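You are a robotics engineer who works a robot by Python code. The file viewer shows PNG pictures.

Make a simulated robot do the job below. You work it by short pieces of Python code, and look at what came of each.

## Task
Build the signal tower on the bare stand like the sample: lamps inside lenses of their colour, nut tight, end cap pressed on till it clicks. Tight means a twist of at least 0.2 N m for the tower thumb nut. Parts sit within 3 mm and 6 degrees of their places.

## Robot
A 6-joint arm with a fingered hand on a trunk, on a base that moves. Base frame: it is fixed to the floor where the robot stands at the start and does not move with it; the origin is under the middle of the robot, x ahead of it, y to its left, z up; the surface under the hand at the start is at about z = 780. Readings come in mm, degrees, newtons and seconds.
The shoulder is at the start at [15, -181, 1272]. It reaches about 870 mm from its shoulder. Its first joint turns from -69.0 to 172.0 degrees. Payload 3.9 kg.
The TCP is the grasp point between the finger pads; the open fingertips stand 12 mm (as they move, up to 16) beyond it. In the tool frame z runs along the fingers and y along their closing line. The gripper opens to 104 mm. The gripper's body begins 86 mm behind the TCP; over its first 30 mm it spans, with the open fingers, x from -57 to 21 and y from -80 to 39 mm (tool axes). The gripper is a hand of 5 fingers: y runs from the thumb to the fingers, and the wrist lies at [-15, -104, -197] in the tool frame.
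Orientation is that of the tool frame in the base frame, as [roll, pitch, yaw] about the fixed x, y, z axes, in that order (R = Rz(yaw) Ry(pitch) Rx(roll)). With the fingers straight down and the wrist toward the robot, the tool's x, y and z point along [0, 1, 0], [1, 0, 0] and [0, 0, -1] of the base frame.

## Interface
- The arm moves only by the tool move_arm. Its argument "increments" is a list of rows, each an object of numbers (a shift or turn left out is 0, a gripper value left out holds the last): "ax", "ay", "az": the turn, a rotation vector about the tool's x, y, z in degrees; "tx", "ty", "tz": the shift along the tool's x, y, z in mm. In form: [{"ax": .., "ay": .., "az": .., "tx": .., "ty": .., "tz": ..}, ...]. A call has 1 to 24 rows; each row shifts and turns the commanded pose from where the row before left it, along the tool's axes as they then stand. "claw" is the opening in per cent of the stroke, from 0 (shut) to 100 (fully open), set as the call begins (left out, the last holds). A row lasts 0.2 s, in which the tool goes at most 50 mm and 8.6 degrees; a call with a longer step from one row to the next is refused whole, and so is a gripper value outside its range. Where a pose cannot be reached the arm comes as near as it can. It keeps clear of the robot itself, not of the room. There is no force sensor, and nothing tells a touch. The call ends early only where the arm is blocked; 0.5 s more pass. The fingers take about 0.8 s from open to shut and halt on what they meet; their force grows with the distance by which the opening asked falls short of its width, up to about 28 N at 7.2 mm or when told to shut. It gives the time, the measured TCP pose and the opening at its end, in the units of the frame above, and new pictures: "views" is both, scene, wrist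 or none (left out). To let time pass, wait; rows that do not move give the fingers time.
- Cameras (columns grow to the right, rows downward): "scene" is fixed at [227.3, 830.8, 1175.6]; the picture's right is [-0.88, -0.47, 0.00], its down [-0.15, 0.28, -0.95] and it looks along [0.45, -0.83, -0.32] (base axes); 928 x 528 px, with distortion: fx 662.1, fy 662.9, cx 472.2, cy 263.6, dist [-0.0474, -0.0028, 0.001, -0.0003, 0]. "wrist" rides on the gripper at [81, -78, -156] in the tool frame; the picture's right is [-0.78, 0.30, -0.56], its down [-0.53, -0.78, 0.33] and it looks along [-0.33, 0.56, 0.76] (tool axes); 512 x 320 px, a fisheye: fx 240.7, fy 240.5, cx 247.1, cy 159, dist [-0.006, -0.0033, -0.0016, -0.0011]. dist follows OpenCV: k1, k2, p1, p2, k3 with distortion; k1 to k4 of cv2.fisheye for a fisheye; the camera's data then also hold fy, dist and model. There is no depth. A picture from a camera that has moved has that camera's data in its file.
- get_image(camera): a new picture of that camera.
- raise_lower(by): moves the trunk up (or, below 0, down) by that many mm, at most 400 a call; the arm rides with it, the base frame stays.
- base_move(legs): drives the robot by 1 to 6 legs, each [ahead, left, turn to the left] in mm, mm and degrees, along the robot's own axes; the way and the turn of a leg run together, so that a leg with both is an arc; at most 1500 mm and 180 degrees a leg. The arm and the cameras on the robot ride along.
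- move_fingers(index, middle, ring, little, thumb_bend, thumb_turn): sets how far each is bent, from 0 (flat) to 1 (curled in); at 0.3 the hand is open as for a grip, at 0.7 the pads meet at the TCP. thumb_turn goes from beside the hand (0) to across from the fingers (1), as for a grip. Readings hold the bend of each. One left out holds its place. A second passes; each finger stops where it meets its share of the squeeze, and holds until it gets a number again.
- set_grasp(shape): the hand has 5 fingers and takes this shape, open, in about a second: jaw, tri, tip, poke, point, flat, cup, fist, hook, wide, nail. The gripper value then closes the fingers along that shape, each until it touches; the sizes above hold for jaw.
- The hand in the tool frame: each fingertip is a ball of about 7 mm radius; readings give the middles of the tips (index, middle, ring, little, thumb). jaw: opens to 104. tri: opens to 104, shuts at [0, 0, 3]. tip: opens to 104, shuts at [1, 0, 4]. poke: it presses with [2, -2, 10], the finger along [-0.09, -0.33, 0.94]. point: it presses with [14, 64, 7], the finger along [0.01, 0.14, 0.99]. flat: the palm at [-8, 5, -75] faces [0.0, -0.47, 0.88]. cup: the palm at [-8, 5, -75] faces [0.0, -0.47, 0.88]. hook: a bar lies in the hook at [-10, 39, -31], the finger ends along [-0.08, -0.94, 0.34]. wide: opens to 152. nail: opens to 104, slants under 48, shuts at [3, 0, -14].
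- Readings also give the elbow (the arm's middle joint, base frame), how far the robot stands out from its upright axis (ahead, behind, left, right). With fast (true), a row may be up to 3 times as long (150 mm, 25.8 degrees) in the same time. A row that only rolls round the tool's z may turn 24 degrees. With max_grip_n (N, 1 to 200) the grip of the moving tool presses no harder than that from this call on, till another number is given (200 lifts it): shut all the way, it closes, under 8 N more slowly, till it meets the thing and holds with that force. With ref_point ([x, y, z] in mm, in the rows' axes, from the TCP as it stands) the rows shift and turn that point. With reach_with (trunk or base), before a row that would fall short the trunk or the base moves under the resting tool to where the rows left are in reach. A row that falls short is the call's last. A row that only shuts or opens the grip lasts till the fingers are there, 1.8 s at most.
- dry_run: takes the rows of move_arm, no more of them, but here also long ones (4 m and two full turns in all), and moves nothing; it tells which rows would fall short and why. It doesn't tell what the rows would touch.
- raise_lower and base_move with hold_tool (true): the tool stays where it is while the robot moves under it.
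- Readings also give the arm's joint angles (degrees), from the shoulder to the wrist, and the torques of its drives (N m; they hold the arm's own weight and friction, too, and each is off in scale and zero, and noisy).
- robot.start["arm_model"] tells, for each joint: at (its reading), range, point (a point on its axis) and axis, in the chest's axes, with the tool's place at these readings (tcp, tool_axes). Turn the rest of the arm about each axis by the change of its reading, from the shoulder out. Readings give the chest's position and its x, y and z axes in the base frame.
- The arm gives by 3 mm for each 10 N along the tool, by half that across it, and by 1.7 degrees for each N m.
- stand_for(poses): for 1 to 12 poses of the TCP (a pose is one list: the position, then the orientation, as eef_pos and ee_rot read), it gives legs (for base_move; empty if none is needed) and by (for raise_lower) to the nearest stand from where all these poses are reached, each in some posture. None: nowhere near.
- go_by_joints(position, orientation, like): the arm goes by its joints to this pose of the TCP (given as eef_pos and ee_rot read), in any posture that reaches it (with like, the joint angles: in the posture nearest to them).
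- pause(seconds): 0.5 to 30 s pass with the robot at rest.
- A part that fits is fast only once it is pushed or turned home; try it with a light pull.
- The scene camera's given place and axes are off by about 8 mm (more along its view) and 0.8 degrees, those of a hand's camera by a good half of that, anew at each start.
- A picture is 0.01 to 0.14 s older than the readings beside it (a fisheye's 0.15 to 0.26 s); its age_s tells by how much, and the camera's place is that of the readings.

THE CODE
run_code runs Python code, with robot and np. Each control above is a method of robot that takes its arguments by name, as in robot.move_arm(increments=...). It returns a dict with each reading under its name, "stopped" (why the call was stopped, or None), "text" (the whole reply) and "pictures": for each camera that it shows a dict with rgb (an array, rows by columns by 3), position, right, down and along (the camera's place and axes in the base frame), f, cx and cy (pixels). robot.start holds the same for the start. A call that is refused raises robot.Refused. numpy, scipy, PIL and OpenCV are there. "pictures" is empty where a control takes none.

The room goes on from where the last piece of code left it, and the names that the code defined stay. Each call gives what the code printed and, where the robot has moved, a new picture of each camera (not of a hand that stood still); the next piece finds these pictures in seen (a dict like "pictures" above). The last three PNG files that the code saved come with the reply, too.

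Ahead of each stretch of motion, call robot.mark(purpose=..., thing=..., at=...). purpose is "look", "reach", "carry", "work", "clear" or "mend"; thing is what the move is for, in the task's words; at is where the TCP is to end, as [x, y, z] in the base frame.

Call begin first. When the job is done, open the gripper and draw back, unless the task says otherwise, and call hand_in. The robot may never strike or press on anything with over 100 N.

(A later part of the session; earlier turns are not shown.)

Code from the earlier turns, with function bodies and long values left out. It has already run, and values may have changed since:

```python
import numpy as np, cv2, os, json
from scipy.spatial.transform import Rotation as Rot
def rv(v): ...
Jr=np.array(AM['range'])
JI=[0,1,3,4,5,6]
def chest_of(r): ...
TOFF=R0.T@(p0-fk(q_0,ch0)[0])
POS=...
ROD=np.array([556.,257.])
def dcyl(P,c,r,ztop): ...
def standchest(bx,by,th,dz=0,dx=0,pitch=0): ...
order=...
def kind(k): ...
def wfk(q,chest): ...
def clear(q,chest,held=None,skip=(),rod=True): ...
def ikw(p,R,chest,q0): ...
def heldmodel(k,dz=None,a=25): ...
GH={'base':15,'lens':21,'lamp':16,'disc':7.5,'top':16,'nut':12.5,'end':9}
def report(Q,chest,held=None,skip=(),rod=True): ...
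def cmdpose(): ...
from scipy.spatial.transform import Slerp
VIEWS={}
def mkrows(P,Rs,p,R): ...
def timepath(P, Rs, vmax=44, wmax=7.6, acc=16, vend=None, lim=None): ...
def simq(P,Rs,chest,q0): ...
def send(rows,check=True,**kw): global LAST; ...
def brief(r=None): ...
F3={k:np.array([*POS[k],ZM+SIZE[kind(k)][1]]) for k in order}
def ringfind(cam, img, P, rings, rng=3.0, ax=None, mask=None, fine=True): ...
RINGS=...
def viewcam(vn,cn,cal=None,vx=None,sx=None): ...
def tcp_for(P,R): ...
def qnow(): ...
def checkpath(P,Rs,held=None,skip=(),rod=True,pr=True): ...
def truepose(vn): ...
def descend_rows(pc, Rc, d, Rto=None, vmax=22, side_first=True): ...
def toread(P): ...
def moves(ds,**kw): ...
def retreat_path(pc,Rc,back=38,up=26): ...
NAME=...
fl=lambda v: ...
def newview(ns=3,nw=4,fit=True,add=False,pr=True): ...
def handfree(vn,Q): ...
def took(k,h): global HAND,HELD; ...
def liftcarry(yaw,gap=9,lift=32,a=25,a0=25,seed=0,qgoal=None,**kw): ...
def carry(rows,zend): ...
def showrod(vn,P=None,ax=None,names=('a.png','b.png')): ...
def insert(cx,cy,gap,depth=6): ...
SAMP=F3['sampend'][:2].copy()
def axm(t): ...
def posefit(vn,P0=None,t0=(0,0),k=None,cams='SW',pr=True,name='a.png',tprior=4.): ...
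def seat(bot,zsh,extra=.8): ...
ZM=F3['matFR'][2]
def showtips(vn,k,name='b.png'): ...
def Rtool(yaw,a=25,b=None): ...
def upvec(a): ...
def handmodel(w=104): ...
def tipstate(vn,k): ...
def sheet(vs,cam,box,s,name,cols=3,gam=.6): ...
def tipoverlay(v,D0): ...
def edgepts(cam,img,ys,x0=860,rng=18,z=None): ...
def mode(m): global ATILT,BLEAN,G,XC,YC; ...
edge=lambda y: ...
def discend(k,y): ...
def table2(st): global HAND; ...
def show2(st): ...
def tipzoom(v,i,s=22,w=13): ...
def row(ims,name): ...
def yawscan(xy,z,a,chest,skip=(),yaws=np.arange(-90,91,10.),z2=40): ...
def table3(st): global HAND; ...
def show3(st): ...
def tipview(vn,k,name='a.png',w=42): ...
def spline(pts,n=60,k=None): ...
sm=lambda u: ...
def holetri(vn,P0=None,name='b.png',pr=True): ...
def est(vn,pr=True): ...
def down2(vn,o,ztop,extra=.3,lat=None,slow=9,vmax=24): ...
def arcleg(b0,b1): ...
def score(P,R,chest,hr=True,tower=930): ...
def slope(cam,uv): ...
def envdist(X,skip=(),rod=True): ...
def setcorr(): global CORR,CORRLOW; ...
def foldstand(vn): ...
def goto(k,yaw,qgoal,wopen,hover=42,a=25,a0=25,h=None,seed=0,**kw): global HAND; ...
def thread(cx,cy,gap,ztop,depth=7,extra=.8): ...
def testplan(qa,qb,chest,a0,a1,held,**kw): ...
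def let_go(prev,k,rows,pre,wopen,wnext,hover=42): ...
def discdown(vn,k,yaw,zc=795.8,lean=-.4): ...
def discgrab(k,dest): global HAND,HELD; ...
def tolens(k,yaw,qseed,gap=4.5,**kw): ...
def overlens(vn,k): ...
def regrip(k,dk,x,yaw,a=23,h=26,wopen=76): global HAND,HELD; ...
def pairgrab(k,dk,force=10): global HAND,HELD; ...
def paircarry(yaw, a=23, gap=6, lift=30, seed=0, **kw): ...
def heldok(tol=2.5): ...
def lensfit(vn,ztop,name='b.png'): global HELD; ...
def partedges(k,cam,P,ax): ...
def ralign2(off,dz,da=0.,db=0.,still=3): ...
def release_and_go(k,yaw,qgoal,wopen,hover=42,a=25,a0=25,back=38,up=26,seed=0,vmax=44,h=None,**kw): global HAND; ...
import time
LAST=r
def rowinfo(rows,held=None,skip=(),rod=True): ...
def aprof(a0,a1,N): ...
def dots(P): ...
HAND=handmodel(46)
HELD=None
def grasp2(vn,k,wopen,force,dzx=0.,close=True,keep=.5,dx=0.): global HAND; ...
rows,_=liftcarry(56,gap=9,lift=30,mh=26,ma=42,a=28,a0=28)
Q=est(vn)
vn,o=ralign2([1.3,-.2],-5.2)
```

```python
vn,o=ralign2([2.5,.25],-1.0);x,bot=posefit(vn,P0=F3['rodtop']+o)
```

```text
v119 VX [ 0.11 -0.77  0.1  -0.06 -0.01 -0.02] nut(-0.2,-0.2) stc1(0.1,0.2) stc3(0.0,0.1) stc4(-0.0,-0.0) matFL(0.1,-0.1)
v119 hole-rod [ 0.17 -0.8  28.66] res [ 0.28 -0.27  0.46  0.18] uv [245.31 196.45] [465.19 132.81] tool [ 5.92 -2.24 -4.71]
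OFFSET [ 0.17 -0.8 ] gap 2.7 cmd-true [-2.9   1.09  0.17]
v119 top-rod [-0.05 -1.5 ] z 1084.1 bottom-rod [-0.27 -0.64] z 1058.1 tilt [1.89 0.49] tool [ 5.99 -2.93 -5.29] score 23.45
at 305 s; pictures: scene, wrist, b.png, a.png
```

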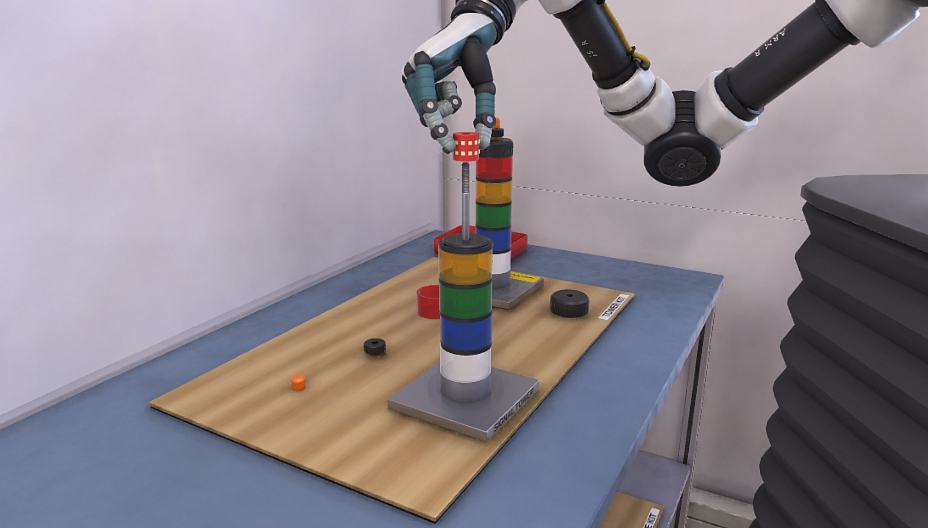

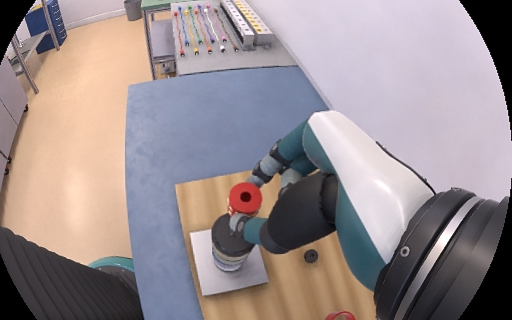

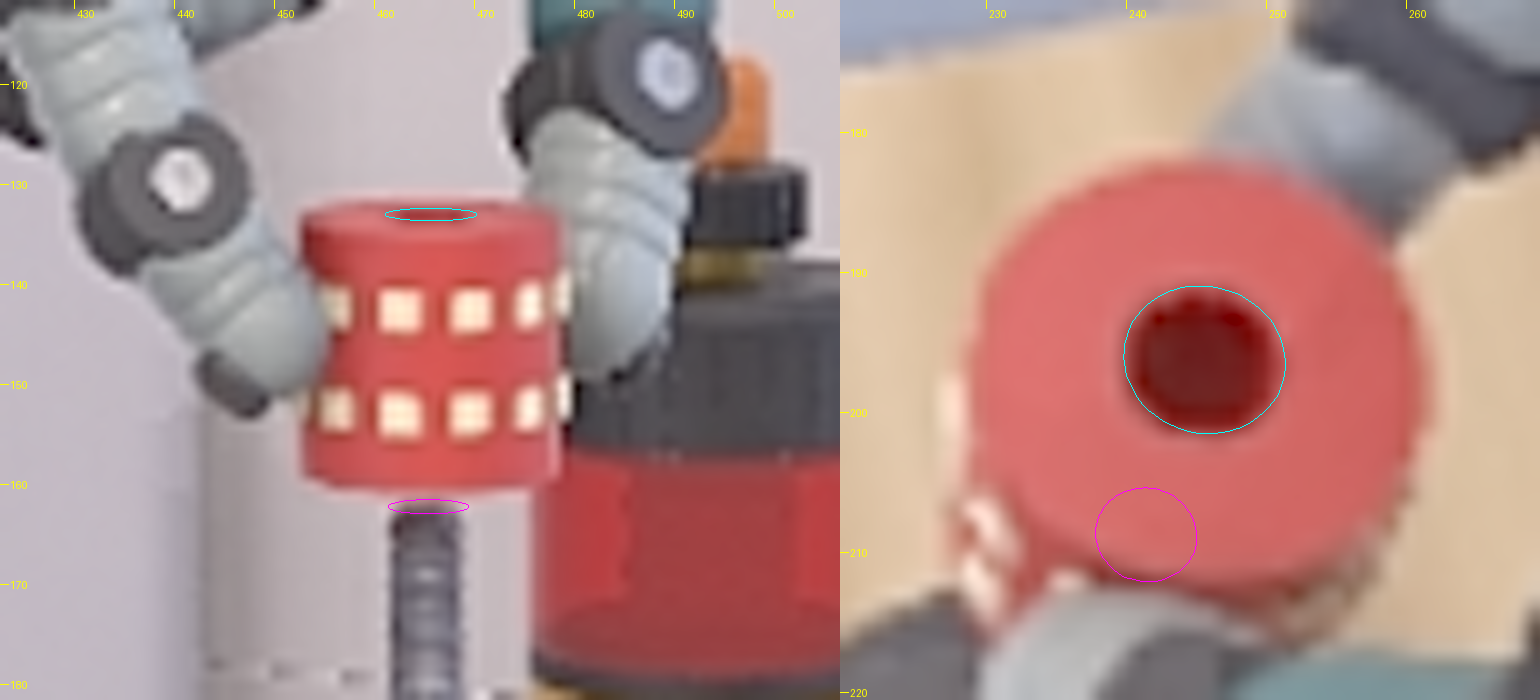

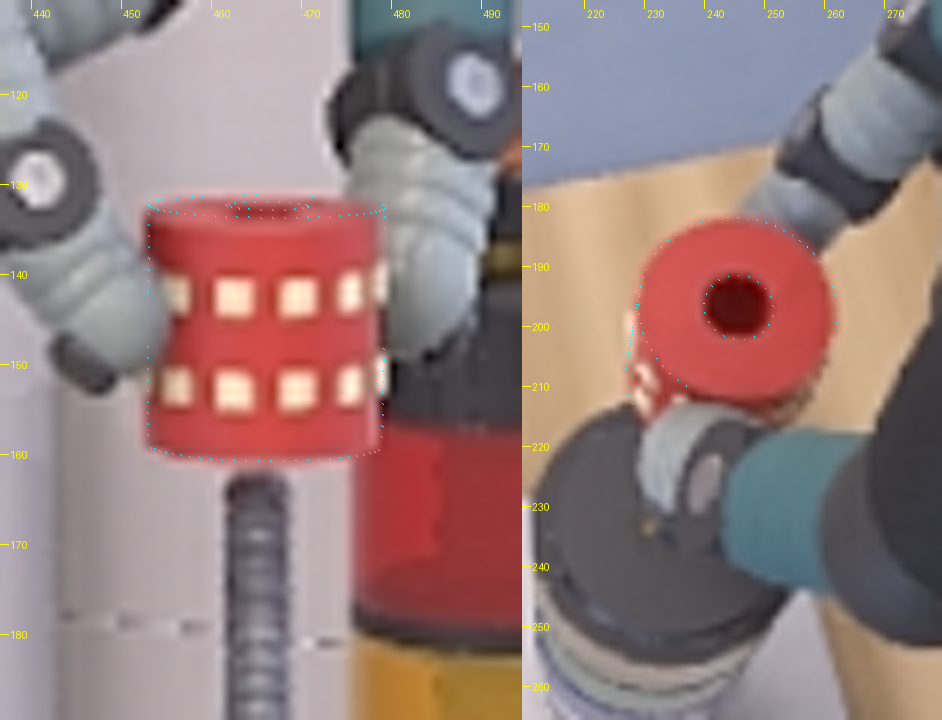

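```python
vn,o,cm=insert(.2,.45,2.9,depth=7);p,R=truepose(vn);d=R.T@(F3['rodtop']+o-p)-HELD['top'];print('shift in hand',d)
if o[2]-HELD['h']<-4.5 and np.abs(d).max()<2 and np.hypot(*o[:2])<1.6:
    e=cm-p;lat=-o[:2]*.7+.4*(np.array([.2,.2])-e[:2]);print('lat',lat);vn=down2(vn,o,1001.8,extra=.8,lat=lat)
```

```text
v120 VX [ 0.85 -2.3   0.01 -0.09 -0.05 -0.05] nut(-0.1,-0.3) stc1(0.1,0.1) stc3(-0.1,0.0) stc4(-0.2,0.0) matFL(0.1,0.1)
v120 hole-rod [-2.21  1.53 16.7 ] res [-0.03  0.03 -0.05 -0.02] uv [244.81 196.4 ] [466.66 145.73] tool [ 5.97 -2.23 -3.61]
OFFSET [-2.21  1.53] gap -9.3 hand sank 11.0 cmd-true [-0.83 -0.57  1.19]
t 306.3 p [ 556.4  258.1 1063.7] yaw 55.9 up [ 0.47  0.   -0.88] w 18.4 tips [0.5, 15.1, 4.1] [-0.8, -20.2, 3.4] q [23.5, 39.0, 0.0, 122.5, 72.0, -92.5, 24.7] tq [11.18, 7.02, -0.7, 4.37, 0.06, 0.46, 0.11]
shift in hand [-0.23  0.48  1.35]
at 306 s; pictures: scene, wrist, b.png, a.png
```

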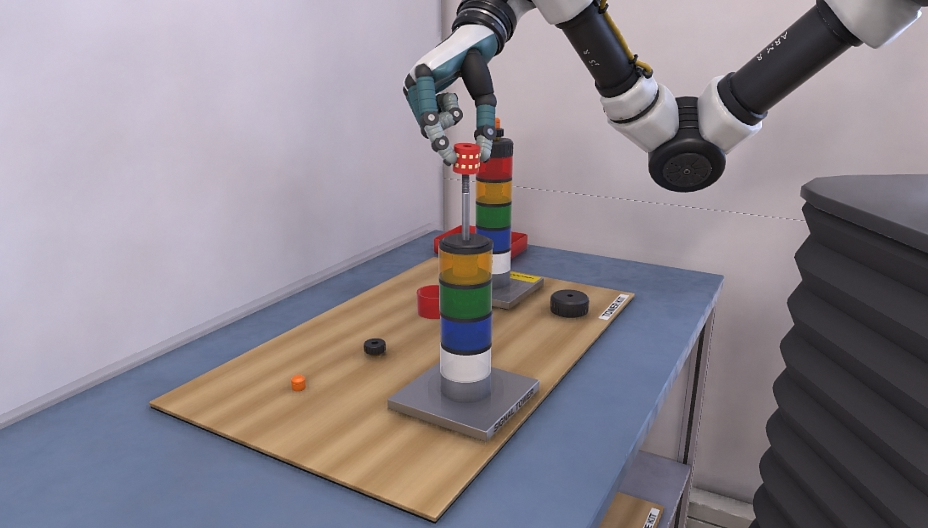

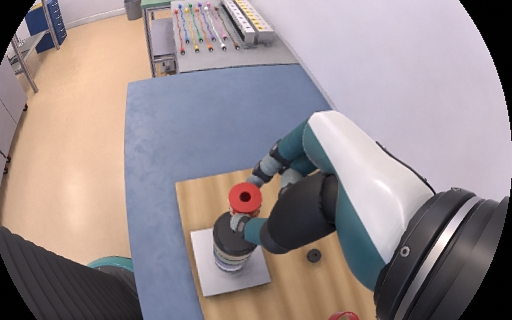

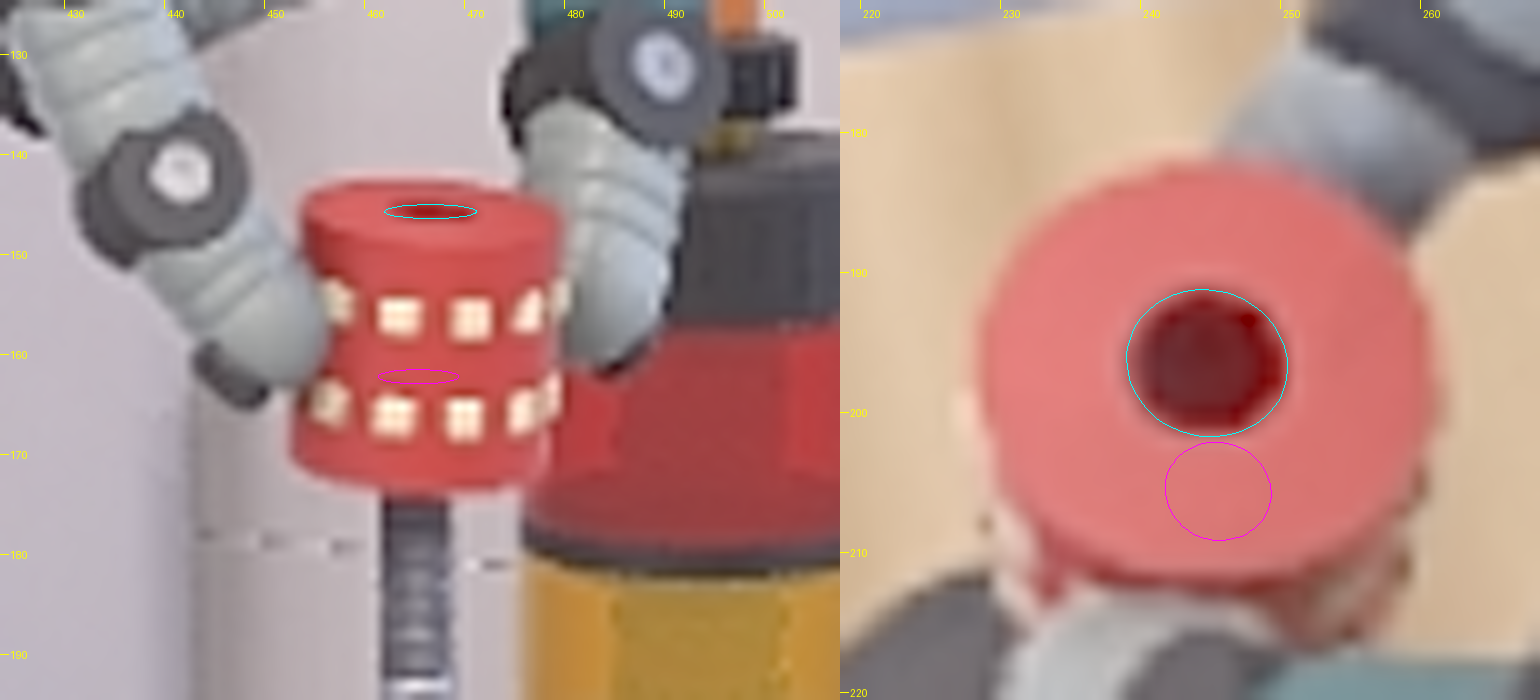

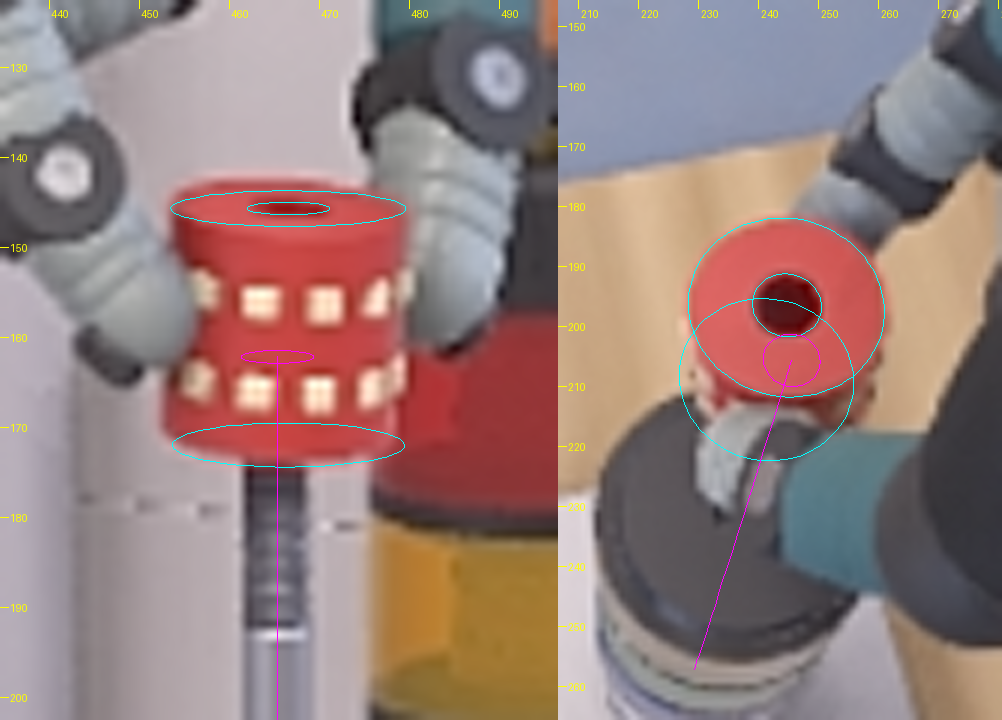

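```python
cm=moves([[1.3,-.9,-1.],[.7,-.5,-2.5],[0,0,-3.],[0,0,0],[0,0,0]]);vn=newview(4,4);Q=est(vn);o=Q-F3['rodtop'];p,R=truepose(vn);print('OFFSET',o,'cmd-true',cm-p,'hand',p+R@HELD['top']-F3['rodtop']);brief();showrod(vn,Q)
```

```text
v121 VX [ 0.46 -0.57 -1.08 -0.05 -0.02 -0.04] nut(0.2,-0.2) stc1(0.1,0.2) stc3(-0.3,-0.1) stc4(-0.2,0.1) matFL(-0.1,-0.0)
v121 hole-rod [-1.   -0.12 11.16] res [ 0.26 -0.25  0.43  0.17] uv [245.01 195.9 ] [465.92 150.86] tool [ 6.13 -1.77 -4.29]
OFFSET [-1.   -0.12 11.16] cmd-true [ 0.58 -0.07  0.85] hand [-1.32 -1.04 11.8 ]
t 307.4 p [ 556.6  257.4 1059.5] yaw 55.8 up [ 0.47 -0.   -0.88] w 18.2 tips [0.5, 15.1, 4.1] [1.1, -19.6, 2.9] q [22.6, 39.5, 0.0, 122.1, 72.1, -91.4, 24.0] tq [10.95, 7.6, -0.74, 4.48, -0.14, 0.56, 0.08]
at 307 s; pictures: scene, wrist, b.png, a.png
```

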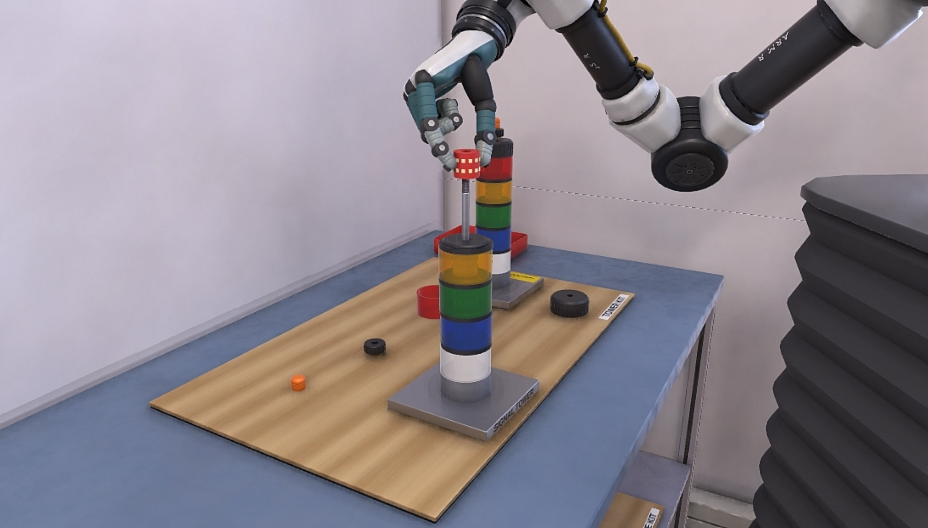

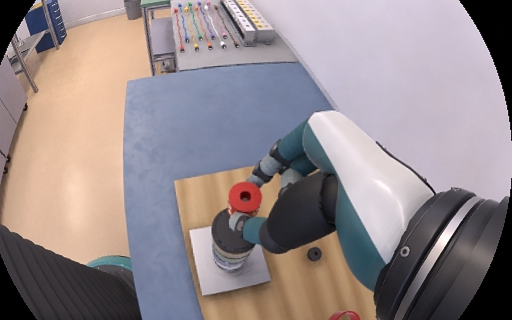

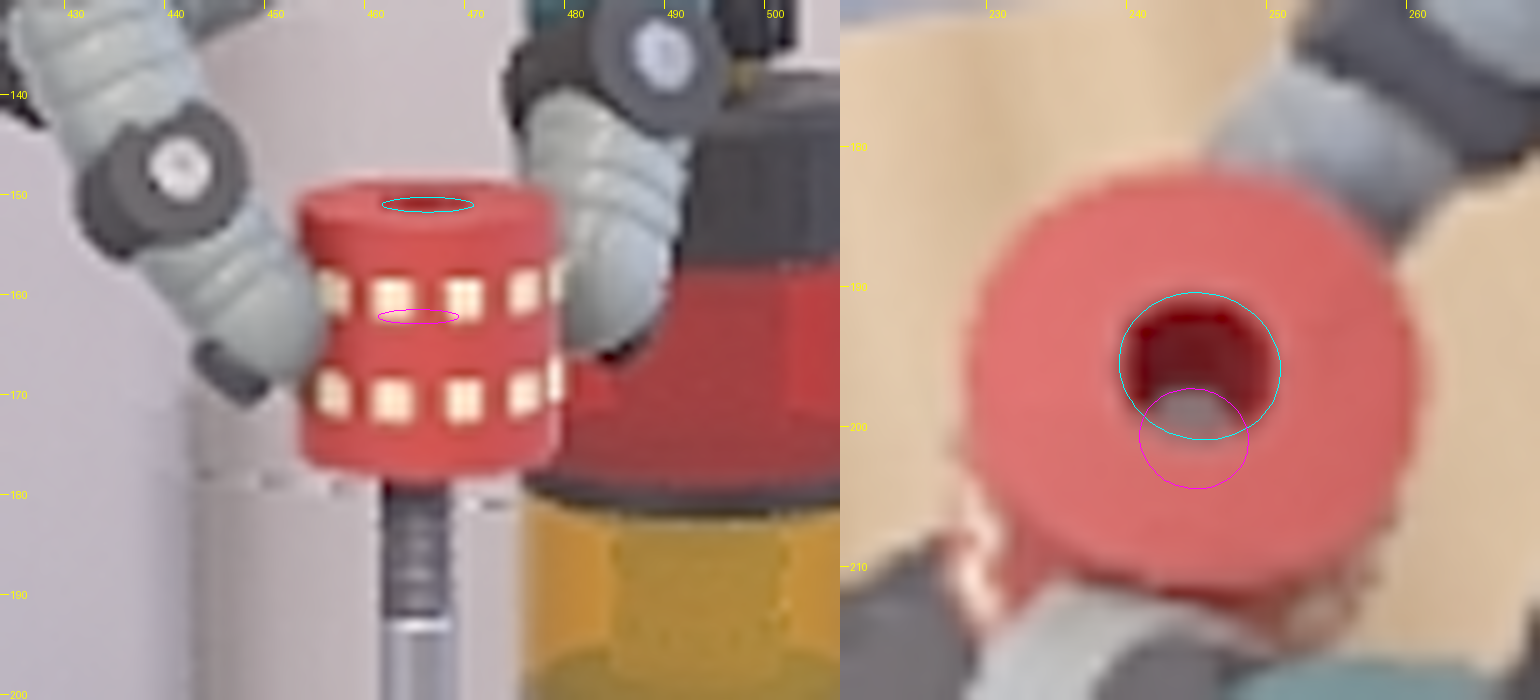

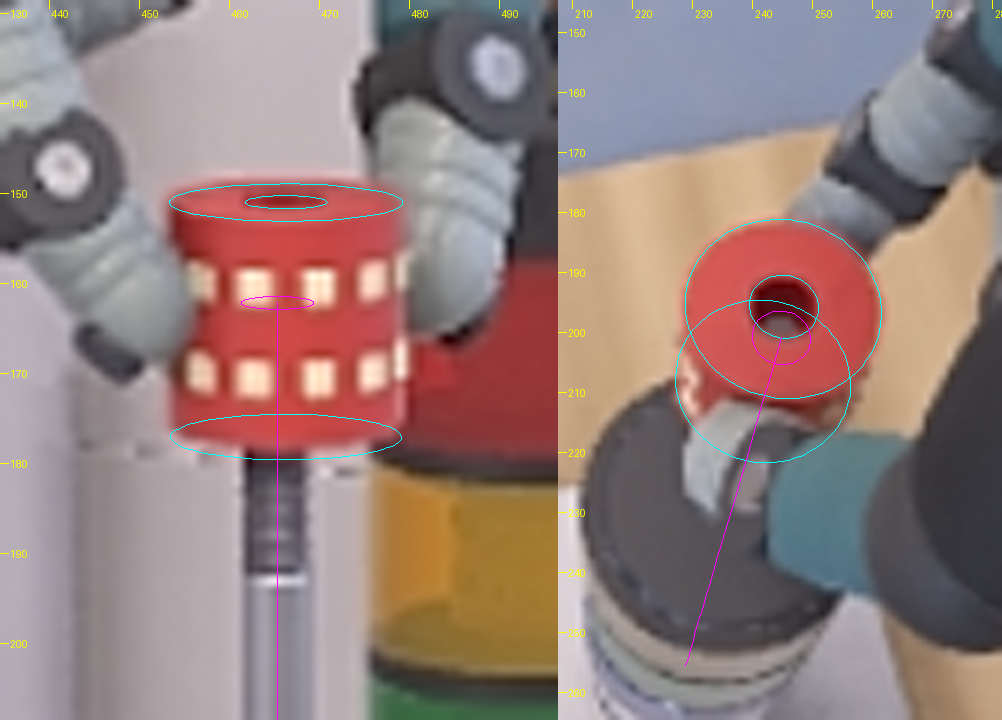

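```python
HELD['top']=R.T@(Q-p);vn=down2(vn,o,1001.8,extra=.8,lat=np.array([.7,.3]))
```

```text
rows 8 ikerr 0.2 {'arm': 93, 'hand': 183, 'own': 158, 'sv': 59, 'jm': 22, 'L': 59, 'turn': 0} max dq [2. 1. 0. 1. 1. 1. 2.]
t 309.7 p [556.5 255.  994.2] yaw 55.8 up [ 0.47 -0.   -0.88] w 18.2 tips [0.5, 15.1, 4.1] [-0.4, -19.6, 2.6] q [15.5, 35.4, 0.0, 119.0, 66.6, -86.7, 16.3] tq [10.18, 7.61, -1.12, 5.03, -0.12, 0.45, 0.04]
v122 VX [-0.55 -0.75 -0.35 -0.03  0.05 -0.01] nut(0.1,-0.2) stc1(0.1,0.2) stc3(-0.1,-0.2) stc4(-0.0,-0.1) matFL(0.1,0.2)
top of part by hand [  -0.55   -0.26 1000.75] should be 1001.8 cmd-true [0.7  0.35 1.13] rod [np.float64(-0.25), np.float64(0.85), np.float64(0.1)]
at 310 s; pictures: scene, wrist, a.png
```

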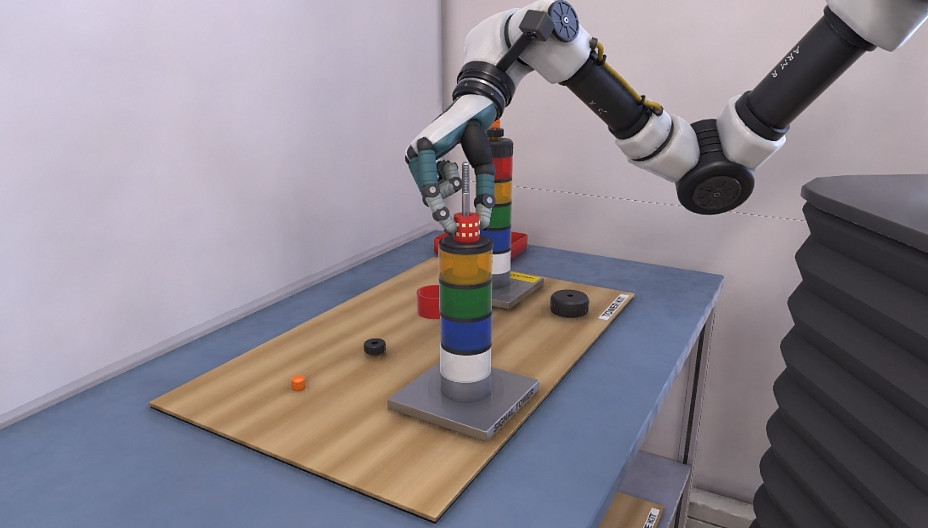

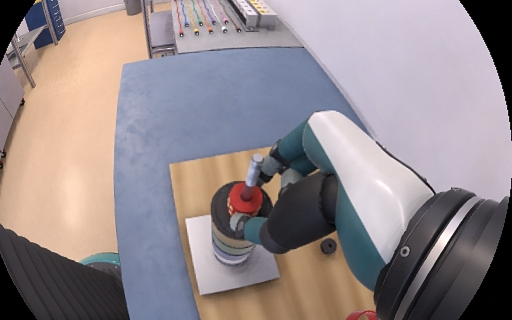

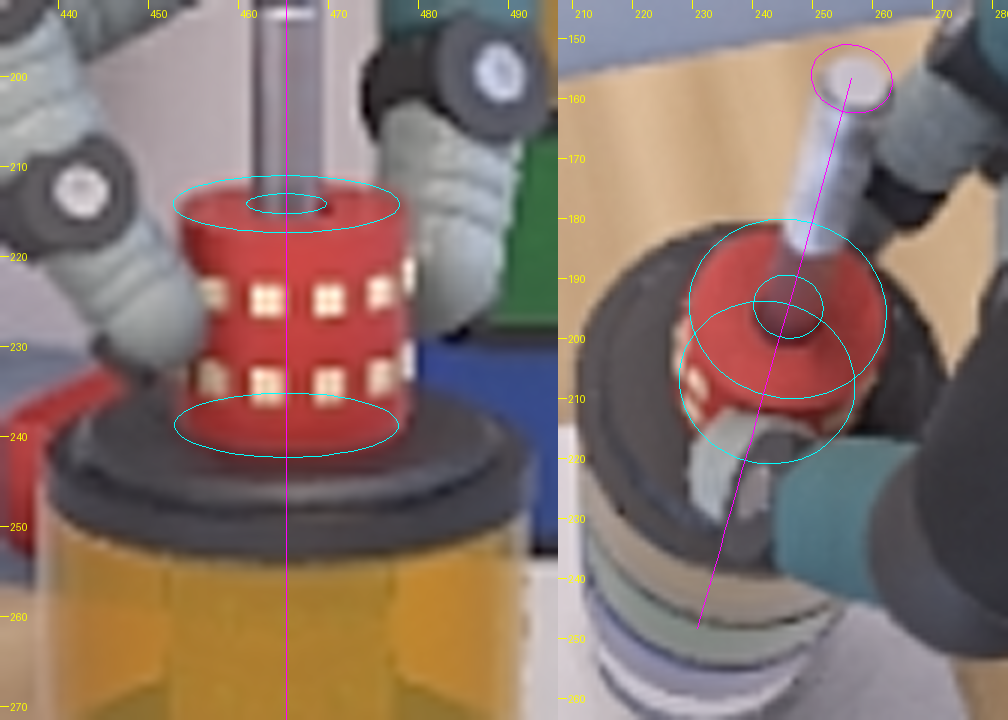

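```python
ch=chest_of(LAST);tp,tR,pts,axs=wfk(qnow()[None],ch);print('J7 axis in tool',tR[0].T@axs[0,5],'through',tR[0].T@(pts[0,5]-tp[0]-tR[0]@TOFF))
HAND=handmodel(40);TOWER=1029;LAMPTOP=1029
def turnrange(chest,z=1042,a=0,b=0,y0=40,pr=False,svmin=25,jmin=6):
    best=(0,)
    for sd in ([20,35,0,100,50,-80,0.],[30,10,0,90,-20,-80,60.]):
        R=Rtool(y0,a,b);q0,e=ikw(tcp_for([*ROD,z],R),R,chest,np.array(sd))
        if e[0]>1 or q0[0,5]>0: continue
        ys=np.arange(-220,261,10.);Rs=np.array([Rtool(y,a,b) for y in ys]);P=np.array([tcp_for([*ROD,z],R) for R in Rs]);i0=int(np.where(ys==y0)[0][0]);res={}
        for sg in (1,-1):
            q=q0[0];i=i0
            while 0<=i<len(ys):
                q2,e=ikw(P[i],Rs[i],chest,q)
                if e[0]>1 or (i!=i0 and np.abs(q2[0]-q).max()>28):break
                r=report(q2,chest,rod=False)
                if r['sv']<svmin or r['jm']<jmin or r['own']<15 or r['arm']<30:break
                res[ys[i]]=(q2[0],r);q=q2[0];i+=sg
        if res and max(res)-min(res)>best[0]:best=(max(res)-min(res),min(res),max(res),res)
    if pr and best[0]:
        for y in sorted(best[3])[::2]:print(y,best[3][y][0].round(),best[3][y][1])
    return best
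t0=time.time();print('here',turnrange(ch)[:3],turnrange((ch[0]+[0,0,80],ch[1]))[:3],turnrange(ch,a=20)[:3],time.time()-t0)
for st in [(-60,174,35),(-120,174,35),(-60,260,35),(-60,260,20),(-60,340,10),(-120,400,0),(0,400,0),(-60,100,50)]:
    print(st,turnrange(standchest(*st))[:3],turnrange(standchest(*st,dz=80))[:3])
print(time.time()-t0)
```

```text
J7 axis in tool [0.  0.6 0.8] through [ -12.7   -71.63 -156.37]
here (0,) (0,) (np.float64(50.0), np.float64(30.0), np.float64(80.0)) 0.21424293518066406
(-60, 174, 35) (np.float64(120.0), np.float64(-30.0), np.float64(90.0)) (np.float64(160.0), np.float64(-50.0), np.float64(110.0))
(-120, 174, 35) (np.float64(160.0), np.float64(-60.0), np.float64(100.0)) (np.float64(180.0), np.float64(-70.0), np.float64(110.0))
(-60, 260, 35) (np.float64(100.0), np.float64(0.0), np.float64(100.0)) (np.float64(160.0), np.float64(-50.0), np.float64(110.0))
(-60, 260, 20) (np.float64(120.0), np.float64(-50.0), np.float64(70.0)) (np.float64(170.0), np.float64(-70.0), np.float64(100.0))
(-60, 340, 10) (np.float64(140.0), np.float64(-70.0), np.float64(70.0)) (np.float64(180.0), np.float64(-90.0), np.float64(90.0))
(-120, 400, 0) (np.float64(130.0), np.float64(-70.0), np.float64(60.0)) (np.float64(120.0), np.float64(-60.0), np.float64(60.0))
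(0, 400, 0) (0,) (np.float64(70.0), np.float64(0.0), np.float64(70.0))
(-60, 100, 50) (np.float64(110.0), np.float64(0.0), np.float64(110.0)) (np.float64(160.0), np.float64(-40.0), np.float64(120.0))
3.5988359451293945
at 310 s; pictures: none, as the robot has not moved
```

```python
def pscore(chest,xy,zs,a,yaws,w=70,atrod=False):
    global HAND
    HAND=handmodel(w);out=np.full(len(yaws),-99.);Qs=np.zeros((len(yaws),7));Rs=np.array([Rtool(y,a) for y in yaws])
    for sd in ([30,25,0,80,-10,-75,70.],[10,45,0,95,70,-75,-20.]):
        q=np.array(sd);sc=np.full(len(yaws),999.);q0=None
        for z in zs:
            P=np.array([tcp_for([*xy,z],R) for R in Rs]);q,e=ikw(P,Rs,chest,q);q0=q if q0 is None else q0
            tp,tR,da,dh,ds,sv=clear(q,chest,skip=tuple(order),rod=not atrod);X=np.einsum('nij,kj->nki',tR,HAND[:,:3])+tp[:,None]
            tall=dcyl(X,SAMP,28,1028)
            if not atrod:tall=np.minimum(tall,np.minimum(dcyl(X,ROD,4,1056),dcyl(X,ROD,28,TOWER)))
            tall=(tall-HAND[:,3]).min(1);jm=np.minimum(q-Jr[:,0],Jr[:,1]-q)[:,JI].min(1)
            s=np.minimum.reduce([da.min(1),ds.min(1),jm*4,sv*1.6,tall*2,(q[:,3]-12)*2.5]);s[(e>1)|(q[:,5]>-15)]=-99;sc=np.minimum(sc,s)
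        b=sc>out;out[b]=sc[b];Qs[b]=q0[b]
    return out,Qs
YS=np.arange(-90,121,10.)
def rng_(s,th=30):
    ok=YS[s>=th];
    if not len(ok):return 'max%d@%d'%(s.max(),YS[s.argmax()])
    seg=np.split(ok,np.where(np.diff(ok)>10)[0]+1);return ','.join('%d..%d'%(g[0],g[-1]) for g in seg)
def evalstand(c):
    return dict(lensR=rng_(pscore(c,POS['lensR'],(810,860),10,YS)[0]),rod10=rng_(pscore(c,ROD,(995,1090),10,YS,atrod=True)[0]),top=rng_(pscore(c,POS['top'],(803,850),10,YS)[0]),
      nut=rng_(pscore(c,POS['nut'],(800,845),0,YS,w=44)[0]),end=rng_(pscore(c,POS['end'],(797,840),0,YS,w=34)[0]),rod0=rng_(pscore(c,ROD,(1040,1075),0,YS,w=44,atrod=True)[0],24))
t0=time.time();print('here',evalstand(ch));print('here+80',evalstand((ch[0]+[0,0,80],ch[1])))
for st in [(0,174,35),(-30,230,35),(0,260,30),(0,120,45),(-30,300,25)]:
    for dz in (0,80):print(st,dz,evalstand(standchest(*st,dz=dz)))
print(time.time()-t0)
```

```text
here {'lensR': '-50..-10', 'rod10': 'max11@70', 'top': '-70..-50', 'nut': '50..100', 'end': 'max19@-30', 'rod0': 'max1@-30'}
here+80 {'lensR': '-50..-10', 'rod10': '50..80', 'top': '-90..0,70..80', 'nut': '50..80', 'end': 'max-20@10', 'rod0': '60..90'}
(0, 174, 35) 0 {'lensR': '-50..-10', 'rod10': 'max18@60', 'top': '-70..-40,70..90', 'nut': '50..70', 'end': 'max-99@-90', 'rod0': 'max13@-10'}
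(0, 174, 35) 80 {'lensR': '-50..-10', 'rod10': '20..80', 'top': '-90..80', 'nut': 'max1@40', 'end': 'max-99@-90', 'rod0': '-40..-20,20..100'}
(-30, 230, 35) 0 {'lensR': '-50..-10', 'rod10': '30..70', 'top': '-80..-50,60..80', 'nut': '50..50', 'end': 'max-99@-90', 'rod0': '50..90'}
(-30, 230, 35) 80 {'lensR': '-40..-10', 'rod10': '-20..90', 'top': '-90..70', 'nut': 'max-99@-90', 'end': 'max-99@-90', 'rod0': '-30..100'}
(0, 260, 30) 0 {'lensR': '-50..-10', 'rod10': '40..70', 'top': '-80..-50,60..80', 'nut': '60..60', 'end': 'max12@0', 'rod0': '60..80'}
(0, 260, 30) 80 {'lensR': '-50..-10', 'rod10': '0..80', 'top': '-90..70', 'nut': 'max0@40', 'end': 'max-99@-90', 'rod0': '-30..-30,0..100'}
(0, 120, 45) 0 {'lensR': '-50..-10', 'rod10': '50..80', 'top': '-60..-50', 'nut': '50..80', 'end': 'max-99@-90', 'rod0': '60..100'}
(0, 120, 45) 80 {'lensR': '-50..-10', 'rod10': '10..100', 'top': '-80..0,60..80', 'nut': '50..50', 'end': 'max-99@-90', 'rod0': '-20..110'}
(-30, 300, 25) 0 {'lensR': '-50..-10', 'rod10': '40..50', 'top': '-90..-20,20..70', 'nut': 'max0@40', 'end': 'max-99@-90', 'rod0': '50..70'}
(-30, 300, 25) 80 {'lensR': 'max-99@-90', 'rod10': '-10..70', 'top': '-90..40', 'nut': 'max-99@-90', 'end': 'max-99@-90', 'rod0': '-50..90'}
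25.75949454307556
at 310 s; pictures: none, as the robot has not moved
```

```python
t0=time.time();RES=[]
for x in (-25,5,35):
  for y in (70,130,190):
    for th in (42,50,58):
        c=standchest(x,y,th,dz=78);s,_=pscore(c,POS['nut'],(800,845),0,np.arange(30,91,10.),w=44)
        if s.max()<30: continue
        tr=turnrange(c,svmin=28,jmin=7);RES.append((x,y,th,int(s.max()),30+10*int(s.argmax()),*[int(v) for v in tr[:3]]))
for r in RES:print(r)
print(time.time()-t0)
```

```text
(-25, 70, 58, 31, 50, 140, -10, 130)
(-25, 130, 58, 31, 50, 0)
(-25, 190, 50, 31, 50, 0)
(-25, 190, 58, 43, 60, 0)
(5, 70, 50, 31, 50, 150, -30, 120)
(5, 70, 58, 51, 60, 140, 0, 140)
(5, 130, 42, 31, 50, 140, -30, 110)
(5, 130, 50, 52, 60, 140, -10, 130)
(5, 130, 58, 58, 70, 0)
(5, 190, 42, 37, 60, 140, -20, 120)
(5, 190, 50, 52, 60, 0)
(5, 190, 58, 60, 70, 0)
(35, 70, 42, 45, 60, 60, 40, 100)
(35, 70, 50, 61, 70, 140, -20, 120)
(35, 70, 58, 68, 70, 140, 0, 140)
(35, 130, 42, 52, 60, 80, 30, 110)
(35, 130, 50, 69, 70, 140, -10, 130)
(35, 130, 58, 72, 80, 0)
(35, 190, 42, 65, 70, 110, 10, 120)
(35, 190, 50, 69, 70, 0)
(35, 190, 58, 71, 80, 0)
10.651980638504028
at 310 s; pictures: none, as the robot has not moved
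```

```python
for st in [(35,130,50),(45,110,52),(55,110,54),(30,110,49),(55,140,52)]:
    c=standchest(*st,dz=78);print(st,evalstand(c),[int(v) for v in turnrange(c,y0=60,svmin=28,jmin=7)[:3]])
    for a in (0,12,25):
        s,_=pscore(c,POS['end'],(796,830),a,YS,w=34);print('   end a',a,rng_(s,25),end='')
    print()
```

```text
(35, 130, 50) {'lensR': '-60..-10', 'rod10': '20..110', 'top': '-80..-30', 'nut': '50..80', 'end': 'max-25@10', 'rod0': '20..120'} [140, -10, 130]
   end a 0 max-26@10   end a 12 max-17@-20   end a 25 max-7@20
(45, 110, 52) {'lensR': '-60..-10', 'rod10': '20..110', 'top': '-80..-30', 'nut': '50..90', 'end': 'max-15@50', 'rod0': '30..120'} [140, -10, 130]
   end a 0 max-14@50   end a 12 max-20@-20   end a 25 max-8@20
(55, 110, 54) {'lensR': '-60..-10', 'rod10': '20..40,80..120', 'top': '-80..-30', 'nut': '50..90', 'end': 'max-4@60', 'rod0': '30..120'} [140, 0, 140]
   end a 0 max-4@60   end a 12 max-5@40   end a 25 max19@30
(30, 110, 49) {'lensR': '-60..-10', 'rod10': '20..110', 'top': '-80..-10', 'nut': '50..70', 'end': 'max-99@-90', 'rod0': '10..120'} [140, -20, 120]
   end a 0 max-99@-90   end a 12 max-99@-90   end a 25 max-48@-20
(55, 140, 52) {'lensR': '-60..-10', 'rod10': '90..120', 'top': '-80..-40', 'nut': '50..90', 'end': 'max14@70', 'rod0': '30..50,100..120'} [60, 0, 60]
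   end a 0 max7@70   end a 12 max16@50   end a 25 max17@30
at 310 s; pictures: none, as the robot has not moved
```

```python
TOWER=976.2;LAMPTOP=1001.5;HAND=handmodel(46);E=(27,110,48)
c=standchest(*E,dz=78);print(evalstand(c),[int(v) for v in turnrange(c,y0=60,svmin=28,jmin=7)[:3]]);HAND=handmodel(46)
pc,Rc=cmdpose();b0=LAST['robot x, y, heading'];leg,path=arcleg(b0,E);print(leg);qe=qnow();q=qe
for s in path:
    c=standchest(*s,dz=78);c=(c[0]+ch[0]-standchest(*b0)[0],c[1]);r=report(qe[None],c);tp=wfk(qe[None],c)[0][0]
    q,e=ikw(pc+[0,0,78],Rc,c,q);r2=report(q,c);q=q[0]
    print(np.round(s),tp.round(),r['arm'],r['hand'],'| hold',q.round(),r2['arm'],r2['hand'],r2['sv'],r2['jm'])
```

```text
{'lensR': '-60..-10', 'rod10': '20..100', 'top': '-80..-10,80..80', 'nut': '50..70', 'end': 'max-99@-90', 'rod0': '10..120'} [140, -20, 120]
[-68.4603889069869, -24.803585359143284, 12.700000000000003]
[ 61. 173.  35.] [ 555.  258. 1074.] 145 21 | hold [ 16.  36.   0. 119.  67. -87.  16.] 148 21 66 25
[ 58. 168.  37.] [ 550.  262. 1074.] 142 21 | hold [ 16.  37.   0. 118.  67. -85.  17.] 148 21 66 26
[ 54. 162.  38.] [ 544.  267. 1074.] 139 23 | hold [ 15.  39.   0. 118.  68. -84.  18.] 148 21 65 26
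[ 50. 157.  39.] [ 539.  271. 1074.] 136 26 | hold [ 15.  40.   0. 118.  68. -83.  18.] 148 21 64 26
[ 47. 151.  40.] [ 533.  275. 1074.] 133 30 | hold [ 14.  41.   0. 118.  69. -81.  19.] 148 21 63 26
[ 44. 145.  41.] [ 527.  278. 1074.] 130 29 | hold [ 14.  43.   0. 117.  69. -80.  20.] 148 21 62 27
[ 41. 140.  42.] [ 522.  282. 1074.] 128 30 | hold [ 13.  44.   0. 117.  69. -78.  20.] 148 21 61 27
[ 38. 134.  43.] [ 516.  286. 1074.] 126 31 | hold [ 12.  46.   0. 117.  70. -77.  21.] 148 21 60 27
[ 35. 128.  45.] [ 510.  289. 1074.] 124 31 | hold [ 12.  47.   0. 116.  70. -75.  22.] 148 21 59 28
[ 32. 122.  46.] [ 504.  293. 1074.] 122 33 | hold [ 11.  49.   0. 116.  71. -74.  22.] 148 21 58 28
[ 30. 116.  47.] [ 497.  296. 1074.] 121 35 | hold [ 10.  50.   0. 116.  71. -72.  23.] 148 21 56 28
[ 27. 110.  48.] [ 491.  299. 1074.] 120 38 | hold [ 10.  52.   0. 116.  71. -70.  24.] 148 21 55 28
at 310 s; pictures: scene, wrist
```

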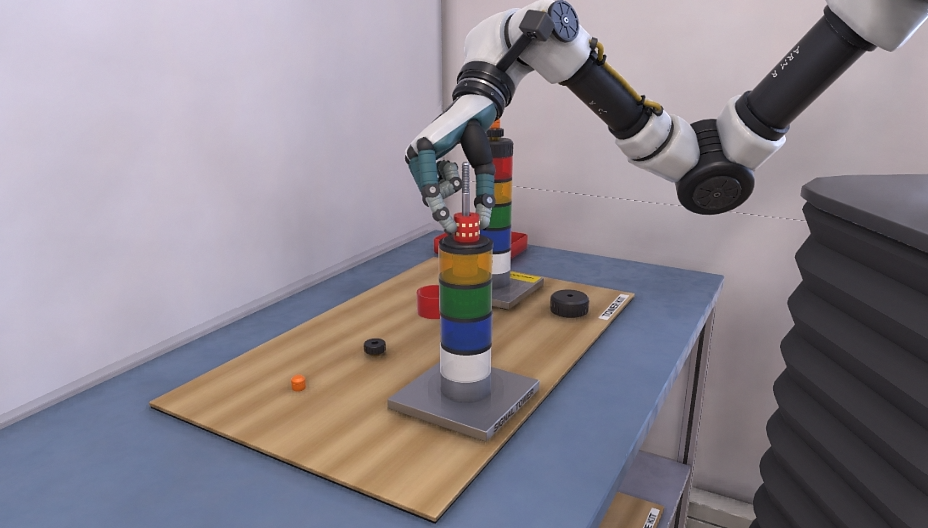

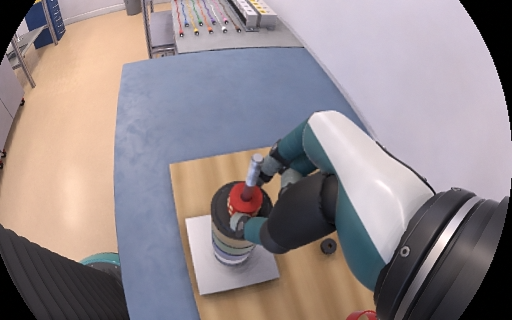

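```python
P1,R1=retreat_path(pc,Rc,40,16);Rw=Rtool(44,22);W=np.array([632,200,1000.])
t=np.linspace(0,1,30)[:,None];d0=(P1[-1]-P1[-2]);d0/=np.linalg.norm(d0);ctrl=P1[-1]+d0*20
P2=(1-t)**2*P1[-1]+2*t*(1-t)*ctrl+t**2*W;R2=Slerp([0,1],Rot.from_matrix([Rc,Rw]))(t[:,0]).as_matrix()
P,Rs=timepath(np.vstack([P1,P2[1:]]),np.concatenate([R1,R2[1:]]),vmax=30,acc=13);rows=mkrows(P,Rs,pc,Rc);rowinfo(rows)
q=simq(P,Rs,ch,qnow())[0][-1]
for s,dz in [(b0,40),(b0,78)]+[(s,78) for s in path[2::3]]:
    c=standchest(*s,dz=dz);q,e=ikw(W,Rw,c,q);r2=report(q,c);q=q[0];print(np.round(s),dz,q.round(),e.round(1),r2);assert e[0]<1 and r2['sv']>30 and r2['arm']>50
assert robot.dry_run(increments=rows)['text'].startswith('every row')
robot.mark(purpose='clear',thing=NAME['lampR'],at=fl(W));send([{}],check=False,claw=46/1.04,max_grip_n=9);send(rows,check=False);HELD=None
robot.mark(purpose='reach',thing=NAME['lensR'],at=fl([*POS['lensR'],ZM+22]))
r=robot.raise_lower(by=78,hold_tool=True);LAST=r;print(r['stopped'],r['text'])
```

```text
rows 6 ikerr 0.1 {'arm': 100, 'hand': 8, 'own': 163, 'sv': 59, 'jm': 26, 'L': 90, 'turn': 12} max dq [2. 3. 0. 2. 4. 3. 3.]
[564. 253. 999.] 56 [ 16.  37.   0. 118.  69. -86.  16.] arm 99(18) hand 8(39) sv 66
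[ 578.  244. 1006.] 56 [ 18.  40.   0. 116.  72. -85.  15.] arm 114(18) hand 16(39) sv 65
[ 596.  231. 1013.] 54 [ 19.  43.   0. 114.  73. -84.  15.] arm 133(18) hand 32(39) sv 64
[ 614.  217. 1010.] 49 [ 17.  45.   0. 114.  68. -81.  19.] arm 141(17) hand 45(39) sv 60
[ 626.  205. 1004.] 45 [ 16.  47.   0. 114.  66. -79.  20.] arm 133(17) hand 55(39) sv 59
[ 632.  200. 1000.] 44 [ 15.  47.   0. 114.  65. -78.  20.] arm 129(17) hand 60(39) sv 58
[ 62. 174.  35.] 40 [ 13.  42.   0. 110.  61. -76.  15.] [0.] {'arm': 129, 'hand': 60, 'own': 195, 'sv': 68, 'jm': 34, 'L': 0, 'turn': 0}
[ 62. 174.  35.] 78 [ 11.  39.   0. 106.  59. -73.  11.] [0.] {'arm': 129, 'hand': 60, 'own': 193, 'sv': 76, 'jm': 38, 'L': 0, 'turn': 0}
[ 54. 162.  38.] 78 [ 10.  41.   0. 106.  59. -71.  13.] [0.] {'arm': 129, 'hand': 60, 'own': 201, 'sv': 74, 'jm': 38, 'L': 0, 'turn': 0}
[ 44. 145.  41.] 78 [  8.  45.   0. 105.  61. -67.  15.] [0.] {'arm': 129, 'hand': 60, 'own': 210, 'sv': 71, 'jm': 39, 'L': 0, 'turn': 0}
[ 35. 128.  45.] 78 [  6.  49.   0. 105.  62. -63.  18.] [0.] {'arm': 129, 'hand': 60, 'own': 218, 'sv': 67, 'jm': 39, 'L': 0, 'turn': 0}
[ 27. 110.  48.] 78 [  3.  53.   0. 104.  63. -59.  21.] [0.] {'arm': 129, 'hand': 60, 'own': 227, 'sv': 62, 'jm': 40, 'L': 0, 'turn': 0}
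None time_s: 315.0
eef_pos: [633.3, 199.1, 997.8]
ee_rot: [180.0, -22.3, 134.1]
grip_width: 46.3
shape: tip
bend: [0.52, 0.93, 0.95, 0.96, 0.53, 1.0]
fingertips: [[-0.7, 29.4, 4.6], [-9.3, -4.0, -47.6], [-25.1, -7.3, -54.8], [-35.6, -8.7, -62.2], [0.5, -31.3, 2.4]]
joint angles: [10.1, 38.5, 0.0, 106.2, 58.3, -73.6, 10.7]
joint torques: [10.88, 10.02, -0.87, 6.18, -0.43, 0.56, 0.09]
elbow: [354.4, -95.7, 1101.7]
trunk travel left (down, up): [-453.0, 4.0]
robot x, y, heading: [61.6, 173.9, 35.3]
stands out: [533.0, 307.0, 292.0, 463.0]
chest position: [42.0, 153.8, 1348.2]
chest axes: [[0.8151, 0.5793, -0.0008], [-0.5793, 0.8151, 0.0034], [0.0026, -0.0023, 1.0]]
at 315 s; pictures: scene, wrist
```

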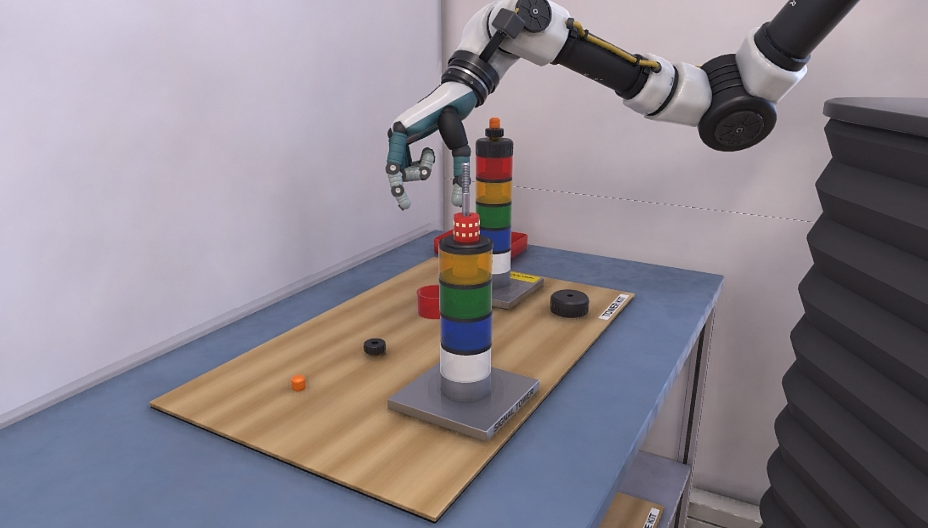

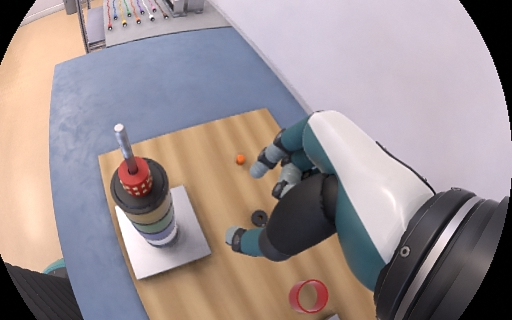

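```python
CH1=chest_of(LAST);B1=list(LAST['robot x, y, heading'])
def standchest2(bx,by,th):
    Rz=rv([0,0,th-B1[2]]);return np.array([bx,by,0])+Rz@(CH1[0]-[B1[0],B1[1],0]),Rz@CH1[1]
for st in [(27,110,48),(35,112,49),(40,100,50)]:
    c=standchest2(*st);s,_=pscore(c,POS['nut'],(800,845),0,np.arange(30,91,10.),w=44)
    print(st,evalstand(c),s.round(),[int(v) for v in turnrange(c,y0=60,svmin=28,jmin=7)[:3]])
```

```text
(27, 110, 48) {'lensR': '-60..-10', 'rod10': '20..100', 'top': '-80..-10,80..80', 'nut': '50..70', 'end': 'max-99@-90', 'rod0': '20..120'} [-12.   1.  32.  65.  61. -99. -99.] [140, -20, 120]
(35, 112, 49) {'lensR': '-60..-10', 'rod10': '20..110', 'top': '-80..-20', 'nut': '50..80', 'end': 'max-99@-90', 'rod0': '20..120'} [-12.   1.  32.  62.  77.  47. -99.] [110, 10, 120]
(40, 100, 50) {'lensR': '-60..-10', 'rod10': '30..110', 'top': '-80..-20', 'nut': '50..80', 'end': 'max-99@-90', 'rod0': '20..120'} [-12.   1.  32.  61.  82.  57. -99.] [120, 10, 130]
at 315 s; pictures: none, as the robot has not moved
```

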